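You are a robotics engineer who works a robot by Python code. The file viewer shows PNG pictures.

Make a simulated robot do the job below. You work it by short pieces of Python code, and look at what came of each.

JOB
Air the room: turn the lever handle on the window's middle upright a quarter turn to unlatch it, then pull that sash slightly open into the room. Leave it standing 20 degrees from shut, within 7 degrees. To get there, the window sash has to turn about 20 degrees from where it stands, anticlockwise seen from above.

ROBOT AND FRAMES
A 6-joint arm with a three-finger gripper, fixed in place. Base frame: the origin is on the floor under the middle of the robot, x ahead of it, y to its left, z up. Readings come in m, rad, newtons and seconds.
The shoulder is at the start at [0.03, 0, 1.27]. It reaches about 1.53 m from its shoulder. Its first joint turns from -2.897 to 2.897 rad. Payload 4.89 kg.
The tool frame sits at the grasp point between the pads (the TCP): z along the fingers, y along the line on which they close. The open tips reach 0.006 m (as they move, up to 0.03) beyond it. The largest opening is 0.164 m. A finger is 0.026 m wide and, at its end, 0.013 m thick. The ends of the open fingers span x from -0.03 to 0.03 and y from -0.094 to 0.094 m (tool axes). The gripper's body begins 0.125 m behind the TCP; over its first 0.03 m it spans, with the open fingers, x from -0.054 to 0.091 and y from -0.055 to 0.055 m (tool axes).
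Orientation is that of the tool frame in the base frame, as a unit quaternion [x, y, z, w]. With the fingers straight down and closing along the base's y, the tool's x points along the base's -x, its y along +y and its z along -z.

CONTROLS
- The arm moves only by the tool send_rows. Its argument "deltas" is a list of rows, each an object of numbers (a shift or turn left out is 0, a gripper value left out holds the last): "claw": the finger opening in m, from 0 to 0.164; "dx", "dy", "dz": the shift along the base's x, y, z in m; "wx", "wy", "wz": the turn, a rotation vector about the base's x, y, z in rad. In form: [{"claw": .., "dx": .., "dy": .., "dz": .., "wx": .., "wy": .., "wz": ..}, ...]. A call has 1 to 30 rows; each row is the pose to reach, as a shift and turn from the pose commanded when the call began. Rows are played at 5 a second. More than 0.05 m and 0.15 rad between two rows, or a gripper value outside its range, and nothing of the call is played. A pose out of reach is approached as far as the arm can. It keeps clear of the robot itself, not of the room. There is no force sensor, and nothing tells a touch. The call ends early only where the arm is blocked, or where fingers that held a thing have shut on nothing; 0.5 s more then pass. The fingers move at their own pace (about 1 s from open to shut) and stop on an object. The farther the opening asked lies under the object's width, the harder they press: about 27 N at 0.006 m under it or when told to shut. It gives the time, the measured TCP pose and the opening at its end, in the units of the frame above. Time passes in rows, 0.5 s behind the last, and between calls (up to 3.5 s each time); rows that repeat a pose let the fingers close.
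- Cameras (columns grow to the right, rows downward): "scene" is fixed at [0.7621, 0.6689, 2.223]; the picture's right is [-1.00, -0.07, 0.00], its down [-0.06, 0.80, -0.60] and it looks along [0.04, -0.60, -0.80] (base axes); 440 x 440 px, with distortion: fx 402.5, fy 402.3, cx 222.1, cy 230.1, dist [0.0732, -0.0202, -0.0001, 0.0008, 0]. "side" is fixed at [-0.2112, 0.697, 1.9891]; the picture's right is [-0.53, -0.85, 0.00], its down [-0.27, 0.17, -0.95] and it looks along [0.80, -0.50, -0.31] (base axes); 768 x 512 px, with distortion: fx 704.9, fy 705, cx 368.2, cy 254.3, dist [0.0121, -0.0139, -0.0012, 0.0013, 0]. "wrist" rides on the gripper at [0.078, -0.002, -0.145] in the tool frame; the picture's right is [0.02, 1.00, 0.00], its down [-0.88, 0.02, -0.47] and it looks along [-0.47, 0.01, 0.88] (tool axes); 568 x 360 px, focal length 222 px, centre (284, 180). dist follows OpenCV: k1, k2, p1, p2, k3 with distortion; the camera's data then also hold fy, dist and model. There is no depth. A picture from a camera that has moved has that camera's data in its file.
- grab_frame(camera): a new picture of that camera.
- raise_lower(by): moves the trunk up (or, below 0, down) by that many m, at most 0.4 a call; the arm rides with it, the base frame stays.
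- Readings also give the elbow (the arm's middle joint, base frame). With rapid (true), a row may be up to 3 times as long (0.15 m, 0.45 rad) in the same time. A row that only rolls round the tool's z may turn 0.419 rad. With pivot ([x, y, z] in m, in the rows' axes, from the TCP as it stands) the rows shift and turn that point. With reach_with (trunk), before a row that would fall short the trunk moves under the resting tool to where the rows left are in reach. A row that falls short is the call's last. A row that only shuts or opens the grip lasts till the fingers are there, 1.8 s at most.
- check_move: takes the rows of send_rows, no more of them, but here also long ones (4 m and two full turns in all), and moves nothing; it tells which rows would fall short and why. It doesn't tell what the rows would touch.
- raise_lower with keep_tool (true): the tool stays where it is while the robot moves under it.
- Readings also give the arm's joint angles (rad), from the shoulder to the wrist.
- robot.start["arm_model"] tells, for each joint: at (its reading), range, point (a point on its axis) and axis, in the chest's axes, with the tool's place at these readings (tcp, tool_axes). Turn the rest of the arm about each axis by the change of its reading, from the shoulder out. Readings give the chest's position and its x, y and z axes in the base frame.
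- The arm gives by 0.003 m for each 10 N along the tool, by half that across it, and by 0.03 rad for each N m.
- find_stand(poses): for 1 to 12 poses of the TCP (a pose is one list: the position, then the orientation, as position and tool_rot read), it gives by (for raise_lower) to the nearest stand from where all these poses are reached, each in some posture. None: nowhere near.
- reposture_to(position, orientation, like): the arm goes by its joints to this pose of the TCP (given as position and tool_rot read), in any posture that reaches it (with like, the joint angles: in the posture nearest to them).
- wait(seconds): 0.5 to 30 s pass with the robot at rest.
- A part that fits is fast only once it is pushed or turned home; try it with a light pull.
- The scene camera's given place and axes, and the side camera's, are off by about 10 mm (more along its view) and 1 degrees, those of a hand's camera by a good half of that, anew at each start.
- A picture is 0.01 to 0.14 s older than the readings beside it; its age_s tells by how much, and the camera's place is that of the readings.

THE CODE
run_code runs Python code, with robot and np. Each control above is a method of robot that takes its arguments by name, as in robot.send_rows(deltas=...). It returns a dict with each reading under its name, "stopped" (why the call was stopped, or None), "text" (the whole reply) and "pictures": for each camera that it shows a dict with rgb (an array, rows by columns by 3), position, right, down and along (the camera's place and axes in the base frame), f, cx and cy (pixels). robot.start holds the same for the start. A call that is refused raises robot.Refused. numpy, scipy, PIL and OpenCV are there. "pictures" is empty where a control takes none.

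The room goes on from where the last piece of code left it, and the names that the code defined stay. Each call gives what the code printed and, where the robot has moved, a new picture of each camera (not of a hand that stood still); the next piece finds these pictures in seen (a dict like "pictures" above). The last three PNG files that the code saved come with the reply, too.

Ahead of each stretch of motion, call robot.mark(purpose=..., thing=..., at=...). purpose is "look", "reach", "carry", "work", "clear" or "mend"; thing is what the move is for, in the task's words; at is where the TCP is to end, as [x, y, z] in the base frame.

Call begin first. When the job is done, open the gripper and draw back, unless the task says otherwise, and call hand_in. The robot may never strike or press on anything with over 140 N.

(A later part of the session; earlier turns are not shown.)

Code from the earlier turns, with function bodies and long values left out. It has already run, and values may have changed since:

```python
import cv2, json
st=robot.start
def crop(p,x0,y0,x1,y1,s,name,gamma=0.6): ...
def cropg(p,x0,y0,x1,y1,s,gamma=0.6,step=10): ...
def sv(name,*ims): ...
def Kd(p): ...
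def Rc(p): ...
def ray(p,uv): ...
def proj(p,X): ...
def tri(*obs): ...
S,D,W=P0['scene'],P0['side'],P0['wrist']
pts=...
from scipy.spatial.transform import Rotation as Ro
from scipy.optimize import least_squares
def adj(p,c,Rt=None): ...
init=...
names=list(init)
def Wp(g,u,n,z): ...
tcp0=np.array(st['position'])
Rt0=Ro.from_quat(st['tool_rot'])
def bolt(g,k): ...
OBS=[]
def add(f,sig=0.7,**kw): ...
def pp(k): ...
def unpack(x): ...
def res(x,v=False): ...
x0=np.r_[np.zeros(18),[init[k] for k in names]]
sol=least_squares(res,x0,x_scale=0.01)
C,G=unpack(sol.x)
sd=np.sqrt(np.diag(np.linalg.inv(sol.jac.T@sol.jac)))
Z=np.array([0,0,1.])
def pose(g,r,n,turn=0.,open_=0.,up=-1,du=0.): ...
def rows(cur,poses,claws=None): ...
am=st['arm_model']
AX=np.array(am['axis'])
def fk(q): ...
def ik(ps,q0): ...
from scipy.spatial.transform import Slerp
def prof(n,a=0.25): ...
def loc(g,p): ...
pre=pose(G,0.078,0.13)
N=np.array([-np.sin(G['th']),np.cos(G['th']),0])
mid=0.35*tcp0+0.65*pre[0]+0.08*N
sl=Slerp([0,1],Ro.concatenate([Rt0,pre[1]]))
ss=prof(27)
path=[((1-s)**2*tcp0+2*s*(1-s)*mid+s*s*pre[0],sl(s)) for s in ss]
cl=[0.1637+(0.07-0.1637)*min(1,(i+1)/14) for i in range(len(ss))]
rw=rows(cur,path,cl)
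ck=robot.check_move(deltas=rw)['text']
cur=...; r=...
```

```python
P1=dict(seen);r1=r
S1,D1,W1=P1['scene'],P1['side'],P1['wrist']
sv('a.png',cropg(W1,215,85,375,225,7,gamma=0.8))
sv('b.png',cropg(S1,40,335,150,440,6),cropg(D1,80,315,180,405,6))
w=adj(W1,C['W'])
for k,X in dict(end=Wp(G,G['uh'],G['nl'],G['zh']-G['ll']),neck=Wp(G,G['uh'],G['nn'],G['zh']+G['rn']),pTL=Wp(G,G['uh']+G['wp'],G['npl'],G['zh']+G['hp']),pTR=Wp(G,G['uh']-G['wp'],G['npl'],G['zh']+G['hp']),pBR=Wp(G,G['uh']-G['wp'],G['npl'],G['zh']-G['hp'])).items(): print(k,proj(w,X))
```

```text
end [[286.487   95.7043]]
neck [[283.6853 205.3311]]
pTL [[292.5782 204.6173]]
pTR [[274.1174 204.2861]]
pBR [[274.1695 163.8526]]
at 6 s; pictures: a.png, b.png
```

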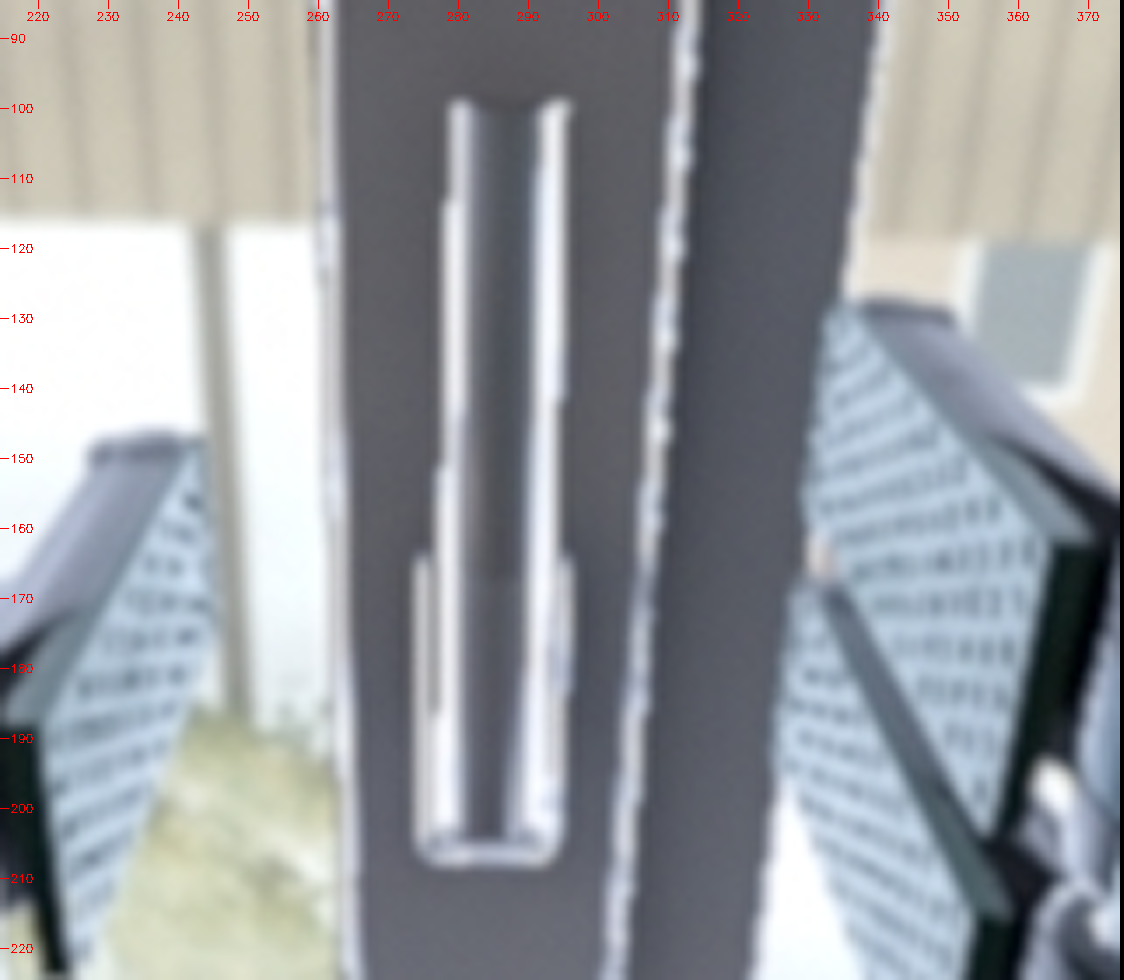

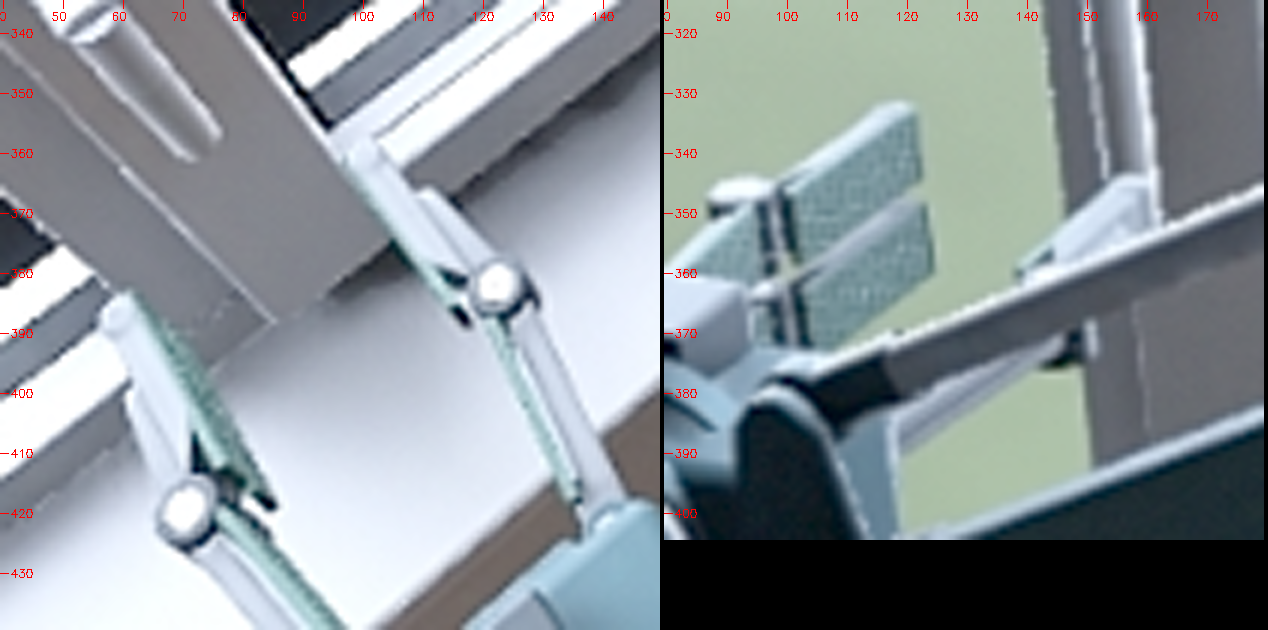

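```python
def add2(P,f,sig=0.7,**kw):
    for c,uv in kw.items(): OBS.append((c,P[{'S':'scene','D':'side','W':'wrist'}[c]],f,np.array(uv,float),sig))
t1=np.array(r1['position']);R1=Ro.from_quat(r1['tool_rot']);hw=r1['gripper_width']/2
add2(P1,lambda g:t1+R1.apply([-0.03,hw,g['tz']]),S=(62,383.3),D=(121.5,333),W=(325.5,196),sig=1)
add2(P1,lambda g:t1+R1.apply([0.03,hw,g['tz']]),D=(124.5,359.5),W=(332.5,128),sig=1)
add2(P1,lambda g:t1+R1.apply([-0.004,hw,g['tz']]),D=(122.8,344.5),W=(327.5,168),sig=1)
add2(P1,lambda g:t1+R1.apply([-0.013,-hw,g['tz']]),S=(96.5,360.5),D=(154,343.5),W=(246,176),sig=1)
add2(P1,lambda g:t1+R1.apply([0.013,-hw,g['tz']]),W=(244,147),sig=1)
add2(P1,lambda g:Wp(g,g['uh'],g['nl'],g['zh']-g['ll']),W=(287.3,99.3),sig=1)
add2(P1,lambda g:Wp(g,g['uh'],g['nn'],g['zh']+g['rn']),W=(284.3,207.5),sig=3)
add2(P1,lambda g:Wp(g,g['uh']+g['wp'],g['npl'],g['zh']+g['hp']),W=(293.7,207.7),sig=1)
add2(P1,lambda g:Wp(g,g['uh']-g['wp'],g['npl'],g['zh']+g['hp']),W=(275,207.3),sig=1)
add2(P1,lambda g:Wp(g,g['uh']-g['wp'],g['npl'],g['zh']-g['hp']),W=(274.7,165.5),sig=1.5)
add2(P1,lambda g:Wp(g,g['uh']+g['wp'],g['npl'],g['zh']-g['hp']),W=(295.5,166),sig=1.5)
add2(P1,lambda g:Wp(g,g['u3'],g['nf'],g['za']),W=(312.5,95),sig=1)
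add2(P1,lambda g:Wp(g,g['u3'],g['nf'],g['zb']),W=(302.8,218),sig=1)
init2=dict(G);init2.update(tz=0.026,za=1.34,zb=1.52)
xx=np.r_[sol.x[:18],list(init2.values())];names=list(init2)
sol=least_squares(res,xx,x_scale=0.01);res(sol.x,True)
C,G=unpack(sol.x);sd=np.sqrt(np.diag(np.linalg.inv(sol.jac.T@sol.jac)))
print(C,sol.cost)
for k,s in zip(names,sd[18:]):print(k,round(G[k],4),round(s,4))
print(np.degrees(G['th']),Wp(G,G['uh'],G['nl'],G['zh']),loc(G,t1))
def overlay(p,c,box,s,lines):
    im=cropg(p,*box,s);q=adj(p,C[c])
    for L in lines:
        uv=(proj(q,L)-box[:2]+0.5)*s
        cv2.polylines(im,[np.round(uv).astype(np.int32)],False,(255,0,0),1,cv2.LINE_AA)
    return im
a=np.linspace(0,2*np.pi,30)
L=[[Wp(G,G['uh']+0.0115*np.cos(t),n,G['zh']+0.0115*np.sin(t)) for t in a] for n in(G['npl'],G['nn'])]
L+=[[Wp(G,G['uh']+i*0.008,n,G['zh']-j*G['ll']) for i,j in((1,0),(1,1),(-1,1),(-1,0),(1,0))] for n in(G['nl']+0.004,G['nl']-0.008)]
sv('a.png',overlay(S,'S',(25,300,90,370),10,L),overlay(D,'D',(135,265,185,360),8,L))
```

```text
S [392.3  93.2] [-0.2 -0.2]
D [615.5 244. ] [-0.3  0. ]
W [179. 187.] [1.1 1. ]
S [404.   93.3] [ 0.4 -0.2]
D [629.7 248.7] [-0.2 -0.2]
W [172.5 157. ] [ 0.4 -0.1]
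S [398.5 147. ] [ 0.1 -0.1]
D [519.5 260.5] [0.5 0.2]
S [431.5 147.3] [-0.8  0.4]
D [551.  272.5] [0.6 0.4]
S [364.  339.3] [0.1 0.3]
W [256.3   7.5] [ 0. -0.]
S [333.5 369.5] [-0.2 -0.1]
W [283.  42.] [0.2 0. ]
S [351.5 422. ] [-0.   0.1]
W [320.3  32.3] [0.1 0.1]
S [438. 407.] [-0.1  0.1]
S [ 54.5 336. ] [-0.8  0.5]
D [151.5 294.7] [0. 0.]
S [ 74.  359.7] [-0.4 -0.8]
D [159.5 353. ] [-1.6  0. ]
S [ 33.5 323. ] [ 0.2 -0.3]
D [153.5 277. ] [-0.2 -0.4]
S [ 46.5 314. ] [ 0.8 -0.2]
D [166. 278.] [-0.5 -0.3]
D [168.5 307.5] [-0.2  0.1]
S [ 86.  388.5] [-0.1  0.5]
D [167.  455.5] [ 0.4 -0.1]
S [105. 374.] [ 0.6 -0.4]
D [191.7 459. ] [0.8 0.1]
S [101.  366.5] [-0.5  0.4]
D [191. 437.] [-0.5 -0.3]
W [369.5 260. ] [0.  0.3]
S [219.5 276. ] [ 0.3 -0.6]
D [380.  462.5] [0.1 0.6]
S [220.5 284.5] [-0.4 -0.2]
D [380.5 487. ] [-0.5 -0.4]
S [233.5 274. ] [ 0.2 -0.3]
D [408.5 490.5] [-0.3  0.3]
D [383.   15.5] [0.1 0.1]
D [152.5  16. ] [-0.2 -0.1]
S [235.7 254.3] [0.1 0.2]
D [409.3 442. ] [ 0.4 -0.1]
S [235.7 269.5] [-0.3 -0.7]
D [409.  477.5] [-0.   0.3]
D [418.5  52.5] [-0.3 -0. ]
S [261.  281.3] [ 0.2 -0.5]
W [294.3 158.5] [-0. -0.]
S [273.7 292.5] [0.1 0.1]
W [305.7 147.7] [0.1 0.7]
S [256. 285.] [-0.3  0.3]
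W [299.  163.5] [-0.2 -0.6]
W [451.  299.5] [ 0.2 -0.2]
S [ 62.  383.3] [ 0.1 -0.4]
D [121.5 333. ] [ 0.3 -0.8]
W [325.5 196. ] [-0.7 -1. ]
D [124.5 359.5] [0.6 0.7]
W [332.5 128. ] [ 1.  -0.2]
D [122.8 344.5] [ 0.5 -0.1]
W [327.5 168. ] [0.7 0.4]
S [ 96.5 360.5] [0. 1.]
D [154.  343.5] [1.2 0.3]
W [246. 176.] [-0.8  0.4]
W [244. 147.] [-0.7  0.2]
W [287.3  99.3] [-0.1 -0.2]
W [284.3 207.5] [-0.1 -0.3]
W [293.7 207.7] [-0.6 -0.6]
W [275.  207.3] [-0.6 -0.5]
W [274.7 165.5] [-0.2  0.2]
W [295.5 166. ] [-0.3  0.1]
W [312.5  95. ] [-0. -0.]
W [302.8 218. ] [-0. -0.]
{'S': array([ 0.0005, -0.0039,  0.0046,  0.0004, -0.007 ,  0.0077]), 'D': array([ 0.0001,  0.0059, -0.0104,  0.0014, -0.0044, -0.0019]), 'W': array([-0.0014,  0.0005,  0.0046, -0.001 ,  0.0012,  0.0011])} 19.09988184888662
hx 0.7761 0.002
hy -0.0136 0.0019
th 0.7855 0.0028
nf -0.0052 0.0027
u0 0.0018 0.0015
u1 0.0615 0.0011
u2 0.4861 0.0014
u3 0.5471 0.0013
z0 1.0693 0.0021
z1 1.1263 0.002
z2 1.9977 0.0013
zh0 1.1048 0.0037
zh1 1.1891 0.0027
zh2 1.9393 0.0015
uh 0.517 0.001
zh 1.4667 0.0008
nl 0.04 0.0036
ll 0.1202 0.0012
nn 0.0416 0.0032
rn 0.008 0.0017
npl 0.0061 0.003
wp 0.0135 0.0005
hp 0.0326 0.0007
rb 0.2548 0.0016
hb 0.0449 0.0078
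ph -0.2859 0.0062
su -0.067 0.0018
sn0 0.0579 0.0029
sn1 0.1171 0.0031
sz 1.0256 0.0033
su1 -0.0409 0.0022
su2 1.1986 0.0095
tz 0.0257 0.0013
za 1.3476 0.0012
zb 1.5273 0.0025
45.00318299816483 [1.1133 0.3803 1.4667] [0.5169 0.1291 1.3873]
at 6 s; pictures: a.png
```

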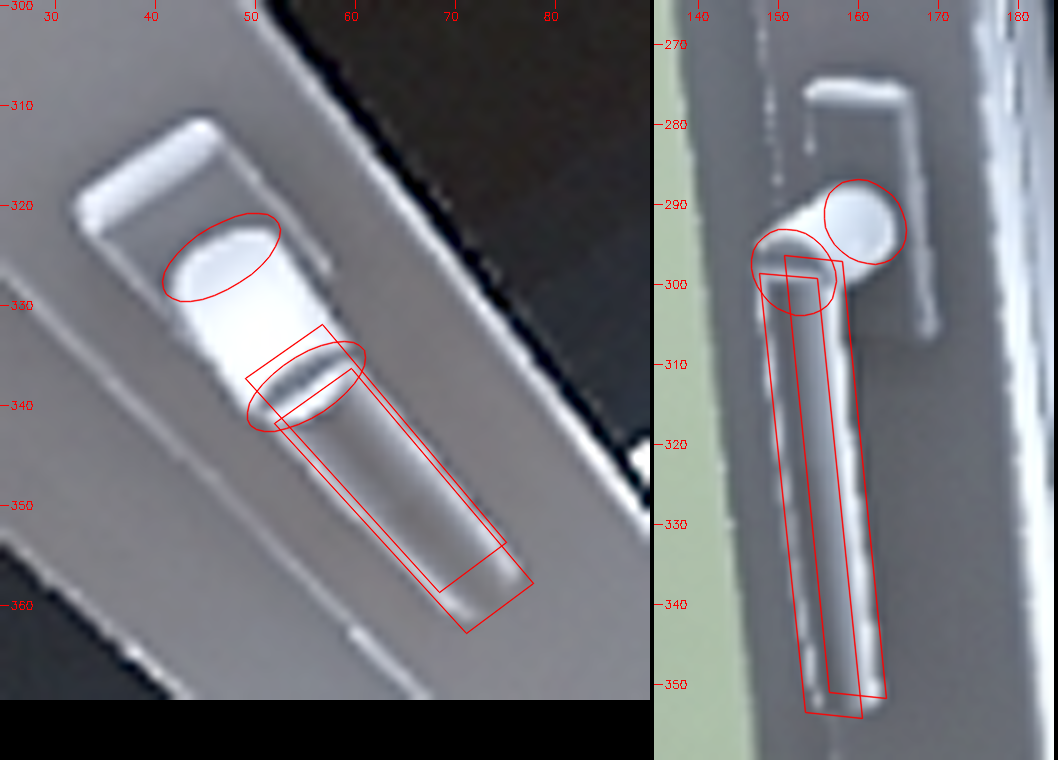

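```python
RG,NG=0.078,0.039
gp=pose(G,RG,NG)
sl=Slerp([0,1],Ro.concatenate([cur[1],gp[1]]))
path=[(cur[0]+(gp[0]-cur[0])*s,sl(min(s,1))) for s in prof(6,0.35)]+[gp]
rw=rows(cur,path);rw[-1]['claw']=0.0
robot.mark(purpose='reach',thing='lever handle',at=gp[0].tolist())
r=robot.send_rows(deltas=rw);print(r['text'],r['stopped']);cur=gp;print(gp[0],loc(G,r['position']))
```

```text
t: 8.7
position: [1.1131, 0.3795, 1.3889]
tool_rot: [0.27, 0.654, -0.27, 0.654]
gripper_width: 0.016
joint angles: [-0.593, 0.902, 0.0, 2.039, -1.569, 1.379, 1.569]
elbow: [0.4175, 0.257, 1.6357]
joints allow a turn about the tool's z of: [1.396, -4.538]
trunk travel left (down, up): [-0.317, 0.073]
chest position: [-0.0005, 0.0003, 1.2697]
chest axes: [[1.0, 0.0, -0.0001], [0.0, 1.0, -0.0001], [0.0001, 0.0001, 1.0]] None
[1.1141 0.3796 1.3887] [0.5162 0.0397 1.3889]
at 9 s; pictures: scene, wrist, side
```

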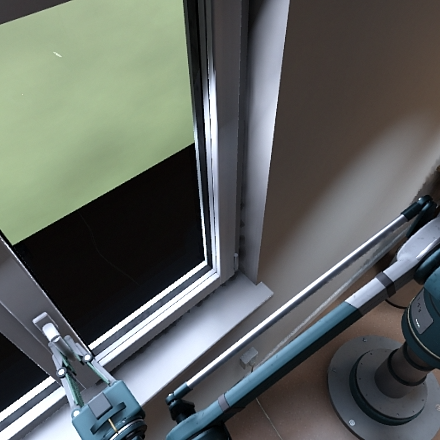

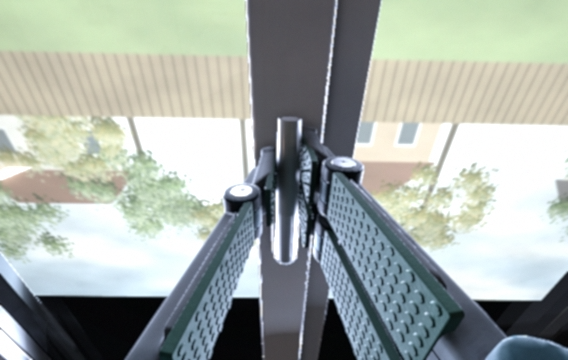

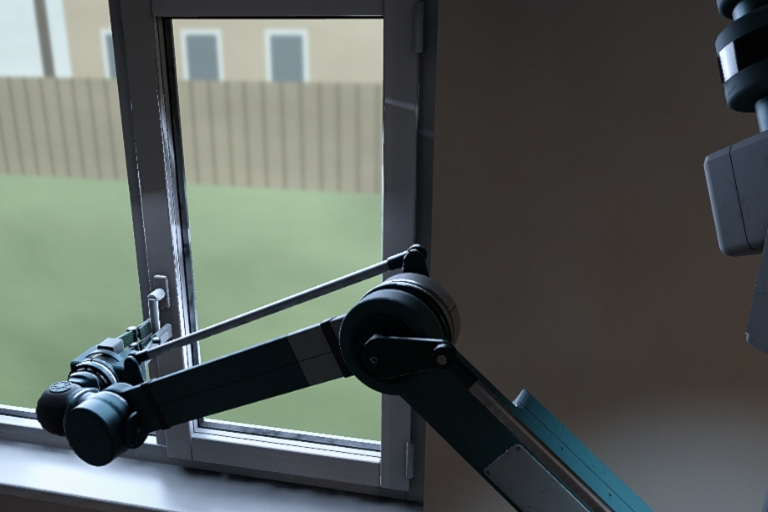

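```python
P2=dict(seen)
def err(r,ps): return np.array(r['position'])-ps[0],(Ro.from_quat(r['tool_rot'])*ps[1].inv()).as_rotvec()
end=pose(G,RG,NG,np.pi/2)
robot.mark(purpose='work',thing='lever handle',at=end[0].tolist())
path=[pose(G,RG,NG,np.radians(a)) for a in(3,7)]
r=robot.send_rows(deltas=rows(cur,path));cur=path[-1];e=err(r,cur);print(e,r['gripper_width'],r['stopped'])
if r['stopped'] is None and np.linalg.norm(e[0])<0.0032 and np.linalg.norm(e[1])<0.025 and r['gripper_width']<0.018:
    path=[pose(G,RG,NG,np.radians(7+83*s)) for s in prof(13,0.2)]
    r=robot.send_rows(deltas=rows(cur,path));cur=path[-1];print(err(r,cur),r['stopped'])
print(r['text'])
```

```text
(array([0.0019, 0.0042, 0.0003]), array([ 0.0249, -0.025 ,  0.012 ])) 0.0167 None
t: 9.4
position: [1.1092, 0.377, 1.3896]
tool_rot: [0.238, 0.666, -0.295, 0.643]
gripper_width: 0.0167
joint angles: [-0.593, 0.888, 0.0, 2.053, -1.573, 1.368, 1.487]
elbow: [0.4115, 0.2582, 1.6462]
joints allow a turn about the tool's z of: [1.571, -4.363]
trunk travel left (down, up): [-0.317, 0.073]
chest position: [0.0002, 0.0018, 1.2693]
chest axes: [[1.0, 0.0001, -0.0006], [-0.0001, 1.0, -0.0006], [0.0006, 0.0006, 1.0]]
at 9 s; pictures: scene, wrist, side
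```

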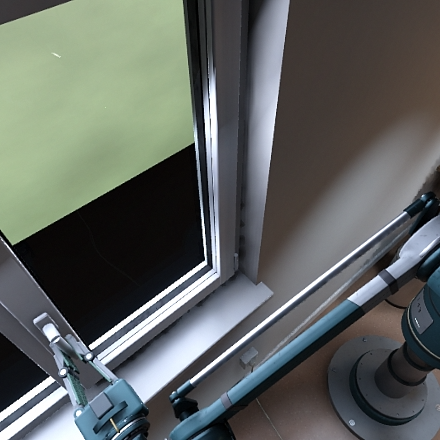

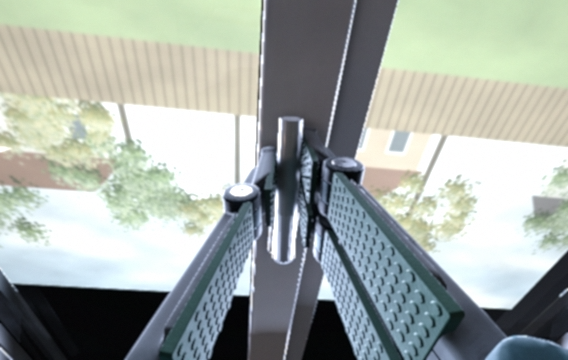

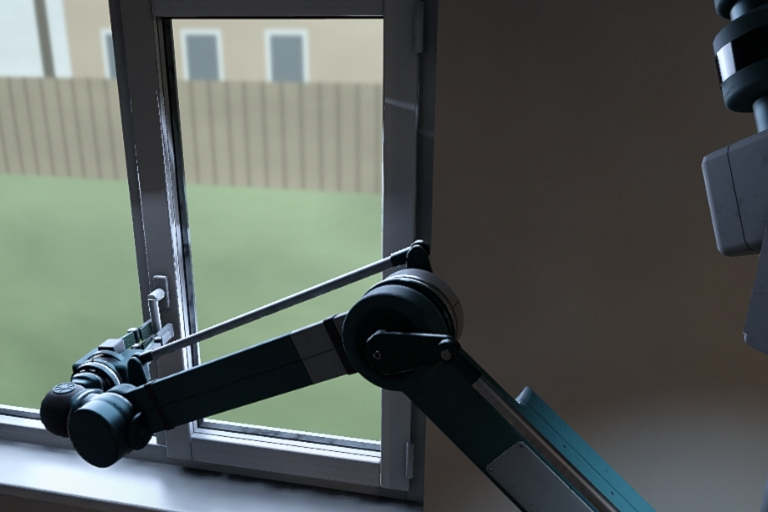

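```python
P3=dict(seen);r3=r
sv('a.png',cropg(P2['wrist'],230,90,350,290,5,gamma=0.9),cropg(P3['wrist'],230,90,350,290,5,gamma=0.9))
def onplane(p,c,uv,n):
    o,d=ray(adj(p,C[c]),uv);lo=loc(G,o);ld=loc(G,o+d)-lo
    return lo+ld*(n-lo[1])/ld[1]
def rect(p,c,n,u0=0.60,u1=0.36,z0=1.53,z1=1.30,s=2500):
    us=np.arange(u0,u1,-1/s);zs=np.arange(z0,z1,-1/s);UU,ZZ=np.meshgrid(us,zs)
    X=Wp(G,UU.ravel(),n+0*UU.ravel(),ZZ.ravel()).T
    uv=proj(adj(p,C[c]),X).reshape(len(zs),len(us),2).astype(np.float32)
    im=cv2.remap(p['rgb'],uv[...,0],uv[...,1],cv2.INTER_CUBIC)
    x=int((u0-G['uh'])*s);y=int((z0-G['zh'])*s)
    cv2.line(im,(x,0),(x,2000),(255,0,0),1);cv2.line(im,(0,y),(2000,y),(255,0,0),1)
    return im
sv('b.png',rect(P2['wrist'],'W',0.041),rect(P3['wrist'],'W',0.041))
sv('c.png',cropg(P2['side'],130,265,190,360,7),cropg(P3['side'],130,265,190,360,7))
```

```text
at 9 s; pictures: a.png, b.png, c.png
```

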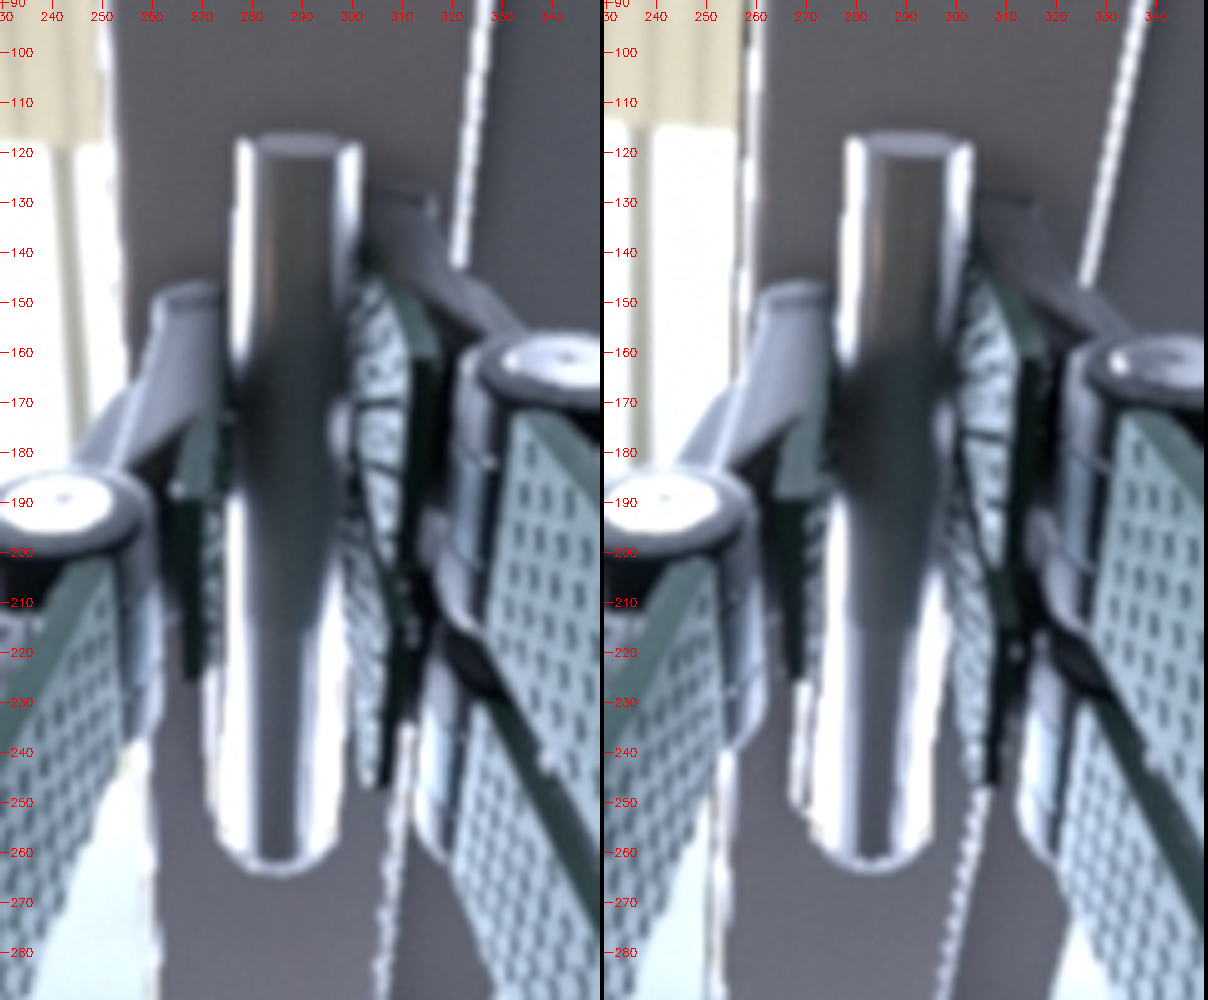

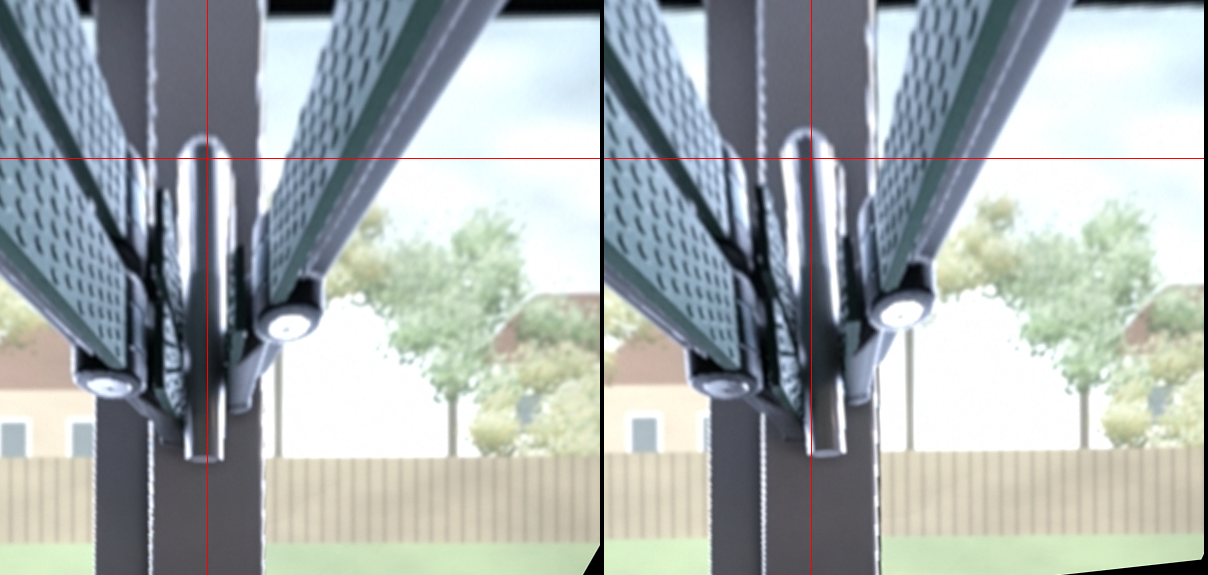

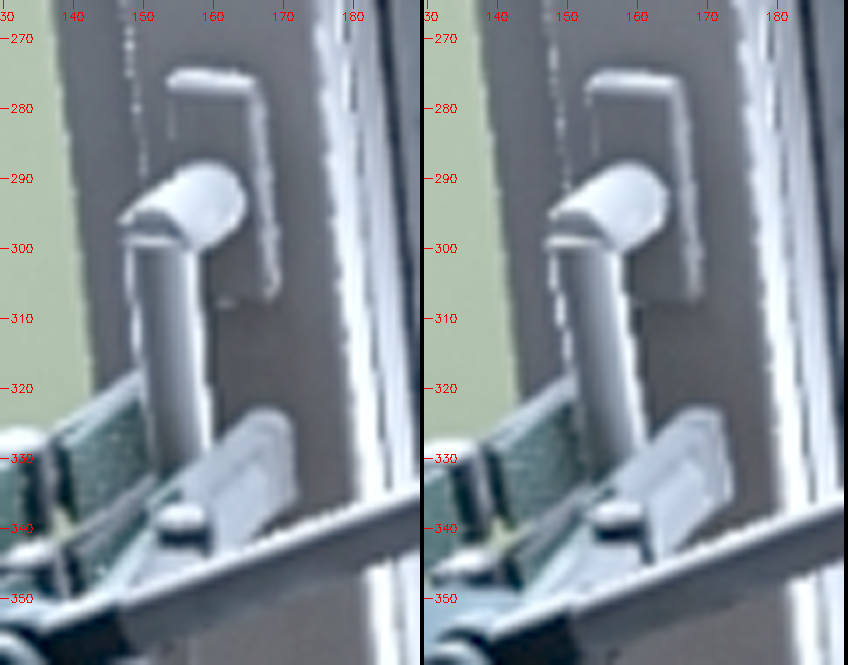

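```python
robot.mark(purpose='work',thing='lever handle',at=end[0].tolist())
path=[pose(G,RG,NG,np.radians(a)) for a in(11,15)]
r=robot.send_rows(deltas=rows(cur,path));cur=path[-1];e=err(r,cur);print(e,r['gripper_width'],r['stopped'])
if r['stopped'] is None and np.linalg.norm(e[0])<0.0068 and np.linalg.norm(e[1])<0.056 and r['gripper_width']<0.019:
    path=[pose(G,RG,NG,np.radians(15+77*s)) for s in prof(14,0.2)]
    r=robot.send_rows(deltas=rows(cur,path));cur=path[-1];print(err(r,cur),r['stopped'])
print(r['text'])
```

```text
(array([ 0.0016,  0.0042, -0.0016]), array([ 0.0282, -0.0282,  0.0104])) 0.0171 None
(array([ 0.0004, -0.0011, -0.0015]), array([ 0.0095, -0.0141, -0.0031])) None
t: 13.2
position: [1.0594, 0.3233, 1.4679]
tool_rot: [0.275, -0.65, 0.657, -0.264]
gripper_width: 0.0164
joint angles: [-0.578, 0.717, 0.0, 2.042, -1.574, 1.368, -0.016]
elbow: [0.3608, 0.2157, 1.7154]
joints allow a turn about the tool's z of: [2.967, -2.967]
trunk travel left (down, up): [-0.317, 0.073]
chest position: [0.0006, 0.0014, 1.2692]
chest axes: [[1.0, 0.0, -0.0009], [0.0, 1.0, -0.0003], [0.0009, 0.0003, 1.0]]
at 13 s; pictures: scene, wrist, side
```

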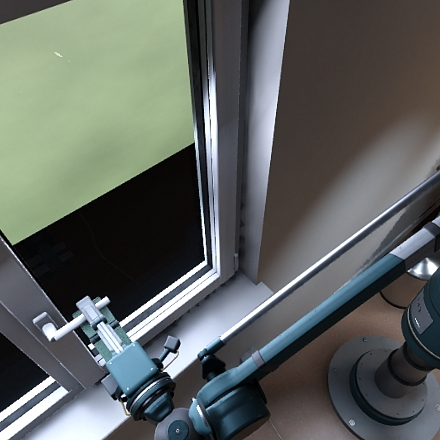

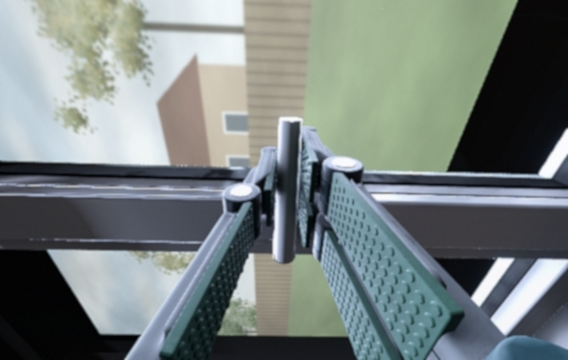

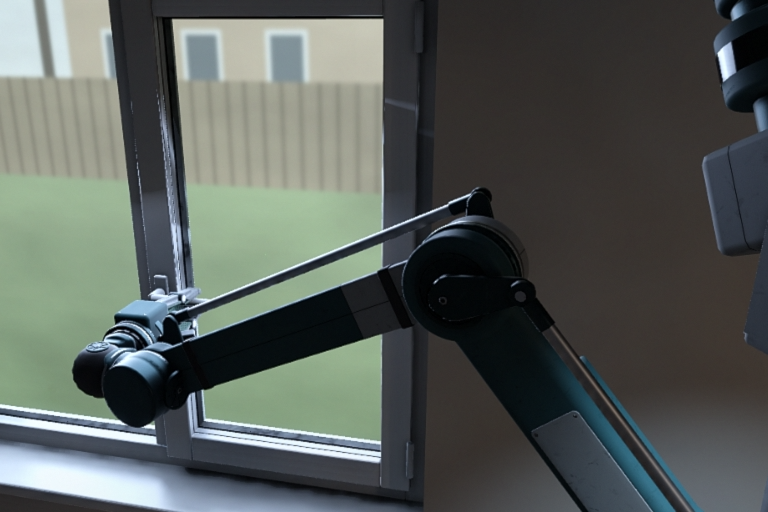

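```python
P4=dict(seen);r4=r
sv('b.png',rect(P4['wrist'],'W',0.041,z1=1.40),rect(P4['scene'],'S',0.039,z1=1.40))
```

```text
at 13 s; pictures: b.png
```

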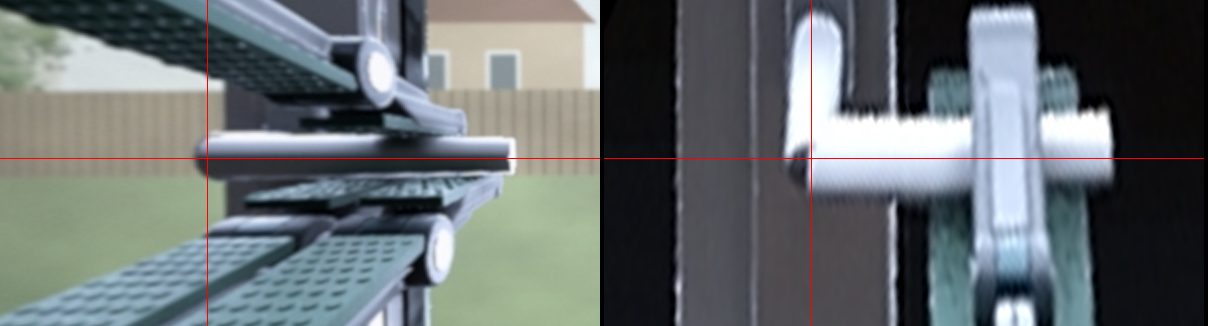

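```python
ss=prof(15,0.4)
path=[pose(G,RG,NG,np.radians(92-1.5*min(1,(i+1)/6)),np.radians(20.3*s)) for i,s in enumerate(ss)]
robot.mark(purpose='work',thing='window sash',at=path[-1][0].tolist())
r=robot.send_rows(deltas=rows(cur,path));cur=path[-1];print(err(r,cur),r['stopped']);print(r['text'])
```

```text
(array([-0.0002, -0.0011,  0.0007]), array([ 0.0001, -0.0019,  0.0056])) None
t: 16.4
position: [0.9239, 0.4004, 1.4681]
tool_rot: [0.385, -0.592, 0.596, -0.381]
gripper_width: 0.0165
joint angles: [-0.698, 0.48, 0.0, 2.213, -1.573, 1.121, -0.007]
elbow: [0.2398, 0.1744, 1.796]
joints allow a turn about the tool's z of: [2.967, -2.967]
trunk travel left (down, up): [-0.317, 0.073]
chest position: [-0.0006, -0.0008, 1.2706]
chest axes: [[1.0, 0.0, -0.0006], [0.0, 1.0, 0.0], [0.0006, 0.0, 1.0]]
at 16 s; pictures: scene, wrist, side
```

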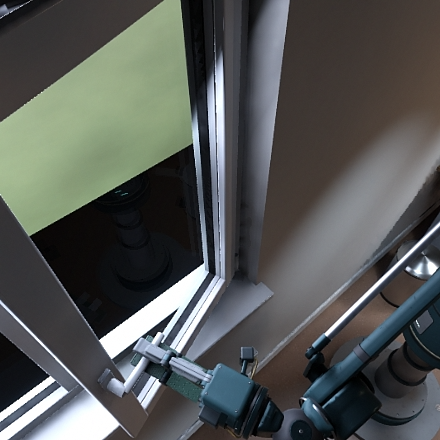

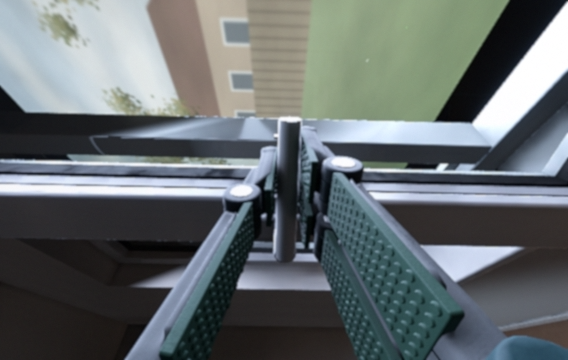

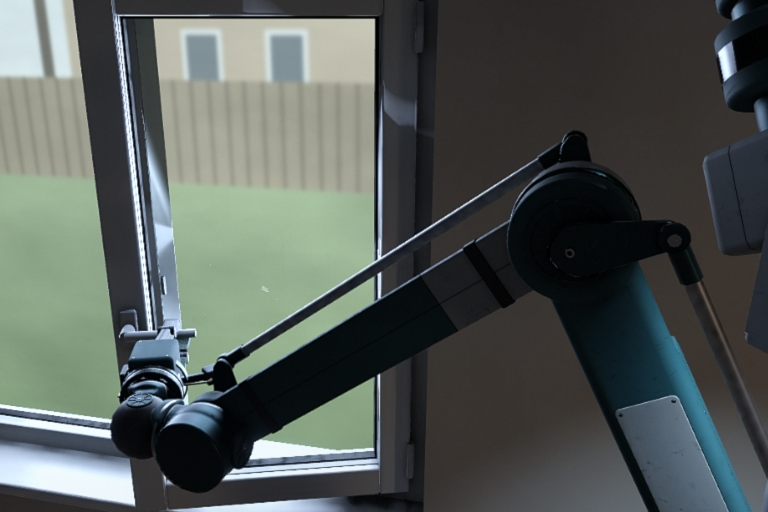

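```python
def sashlines(deg):
    g=dict(G);g['th']=G['th']+np.radians(deg);nf=G['nf']
    return [[Wp(g,u,nf,z) for u,z in((G['u1'],G['z1']),(G['u2'],G['z1']),(G['u2'],1.4),(G['u2'],1.7),(G['u2'],G['z2']),(G['u1'],G['z2']),(G['u1'],1.7),(G['u1'],G['z1']))],
      [Wp(g,u,nf,z) for u,z in((G['u0'],G['z0']),(G['u3'],G['z0']),(G['u3'],1.4),(G['u3'],1.7))],
      [Wp(g,G['uh']+i*G['wp'],G['npl'],G['zh']+j*G['hp']) for i,j in((1,1),(1,-1),(-1,-1),(-1,1),(1,1))]]
P5=dict(seen)
sv('a.png',overlay(P5['scene'],'S',(0,180,280,440),4,sashlines(20)))
sv('b.png',overlay(P5['side'],'D',(50,0,450,512),2,sashlines(20)))
def angle(P,c,uv,u,n,z):
    q=adj(P[{'S':'scene','D':'side'}[c]],C[c])
    s=least_squares(lambda a:proj(q,Wp(dict(G,th=G['th']+a[0]),u,n,z))[0]-uv,[0.3]);return np.degrees(s.x[0]),s.fun
print(angle(P5,'S',(134,438),G['u3'],G['nf'],G['z0']),angle(P5,'D',(112.5,14),G['u2'],G['nf'],G['z2']))
```

```text
(np.float64(20.04106603720757), array([-0.2259,  0.3325])) (np.float64(21.371582637639914), array([-0.0427,  0.8744]))
at 16 s; pictures: a.png, b.png
```

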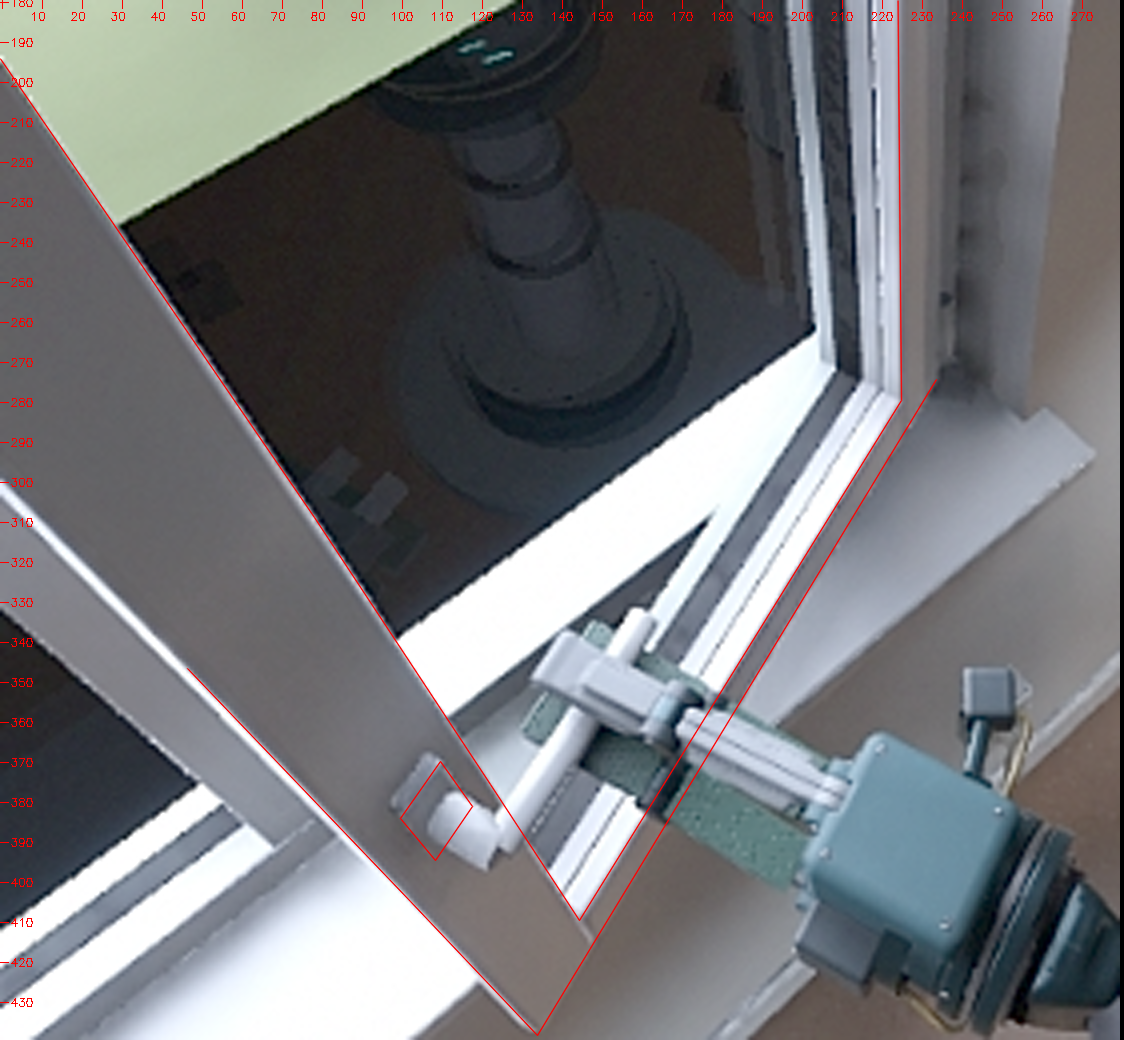

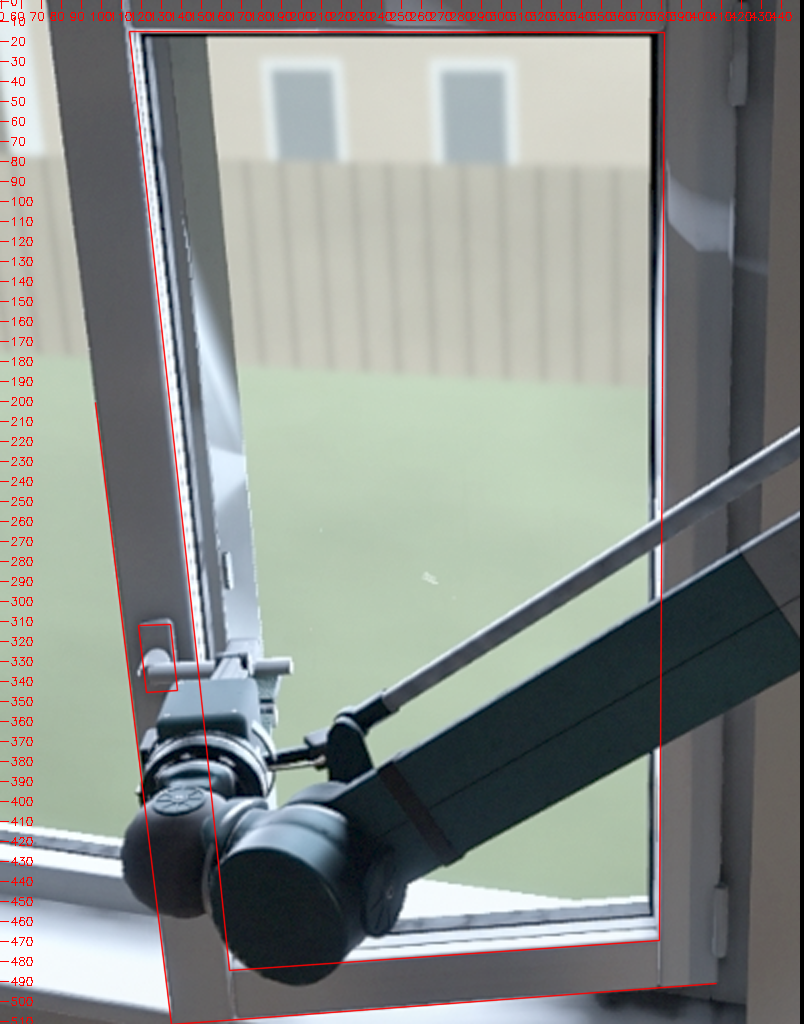

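```python
zt=cur[1].apply([0,0,1])
path=[cur]+[(cur[0]-zt*0.15*s,cur[1]) for s in prof(7,0.35)]
rw=rows(cur,path,[0.08]*len(path))
ck=robot.check_move(deltas=rw)['text'];print(ck)
if 'every row' in ck:
    robot.mark(purpose='clear',thing='lever handle',at=path[-1][0].tolist())
    r=robot.send_rows(deltas=rw);cur=path[-1];print(err(r,cur),r['stopped']);print(r['text'])
```

```text
every row is in reach
(array([-0.002 , -0.0011,  0.0008]), array([0.0014, 0.0039, 0.0037])) None
t: 19.7
position: [0.7858, 0.4631, 1.4682]
tool_rot: [0.386, -0.594, 0.595, -0.379]
gripper_width: 0.0803
joint angles: [-0.878, 0.41, 0.0, 2.251, -1.567, 1.306, -0.01]
elbow: [0.1819, 0.1815, 1.8164]
joints allow a turn about the tool's z of: [2.967, -2.967]
trunk travel left (down, up): [-0.317, 0.073]
chest position: [-0.0003, 0.0008, 1.2689]
chest axes: [[1.0, 0.0, 0.0001], [0.0, 1.0, 0.0], [-0.0001, 0.0, 1.0]]
at 20 s; pictures: scene, wrist, side
```

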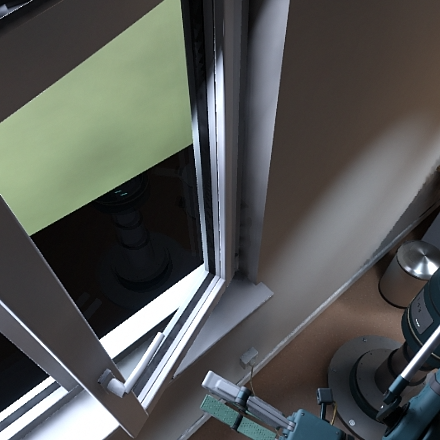

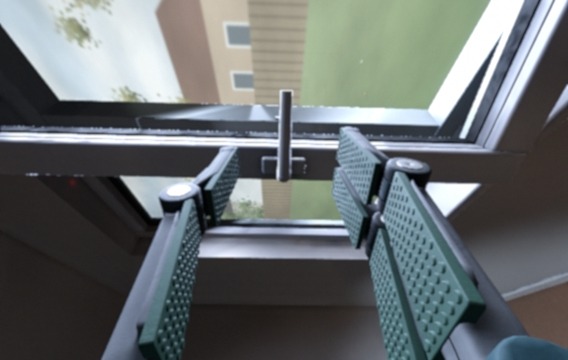

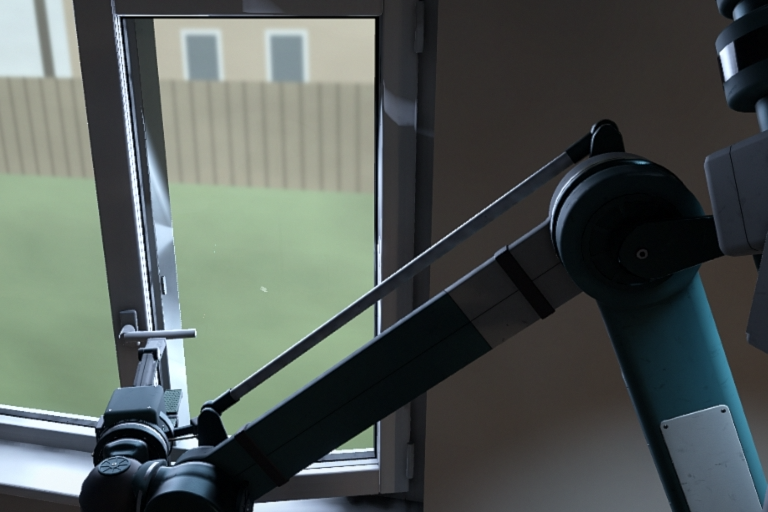

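```python
f=robot.grab_frame(camera='scene');print(f['text'])
sv('a.png',overlay(f['pictures']['scene'],'S',(0,180,280,440),4,sashlines(20)))
```

```text
taken
at 20 s; pictures: a.png
```

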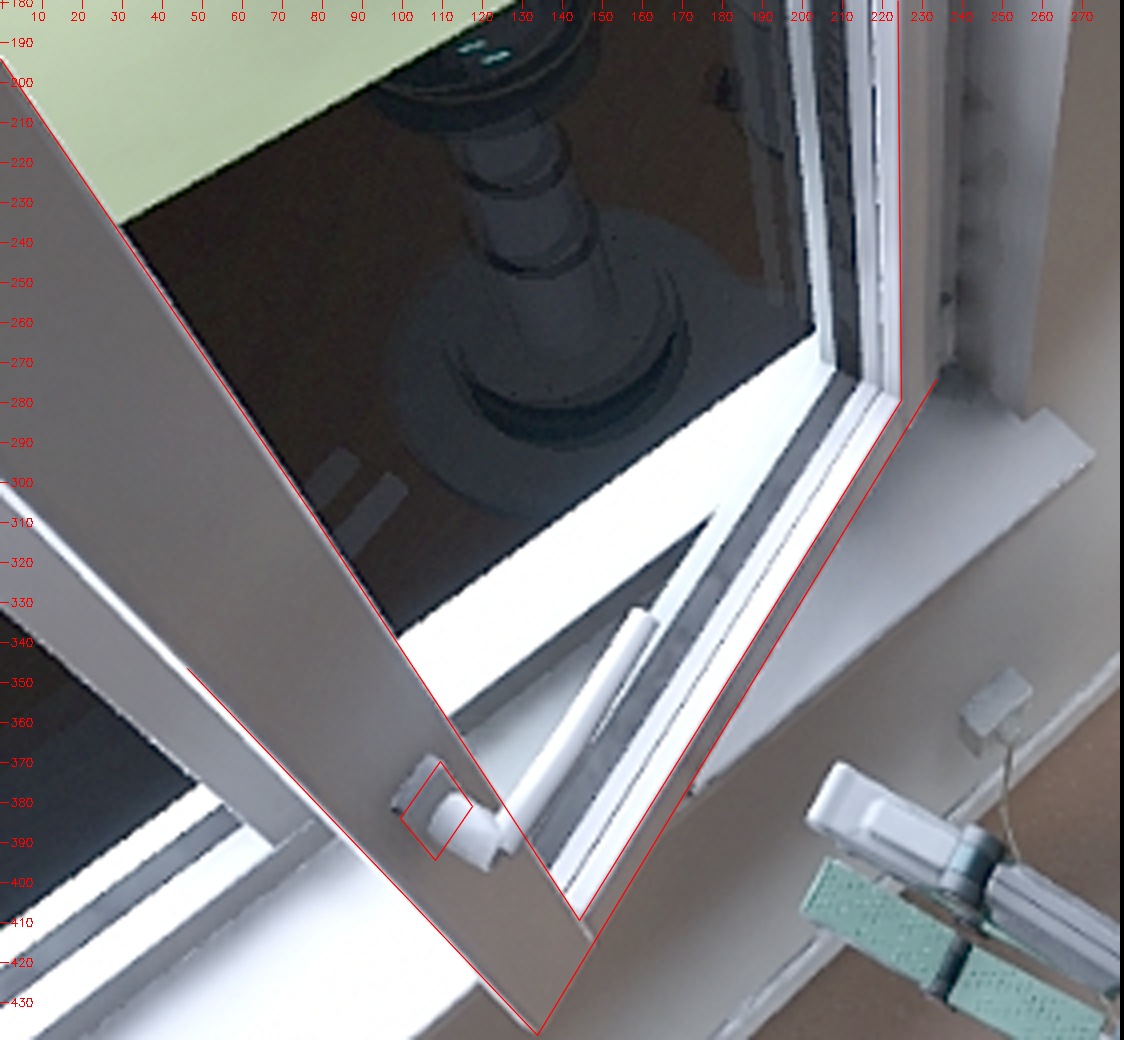

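Request:
hand_in()

```text
Handed in.
```

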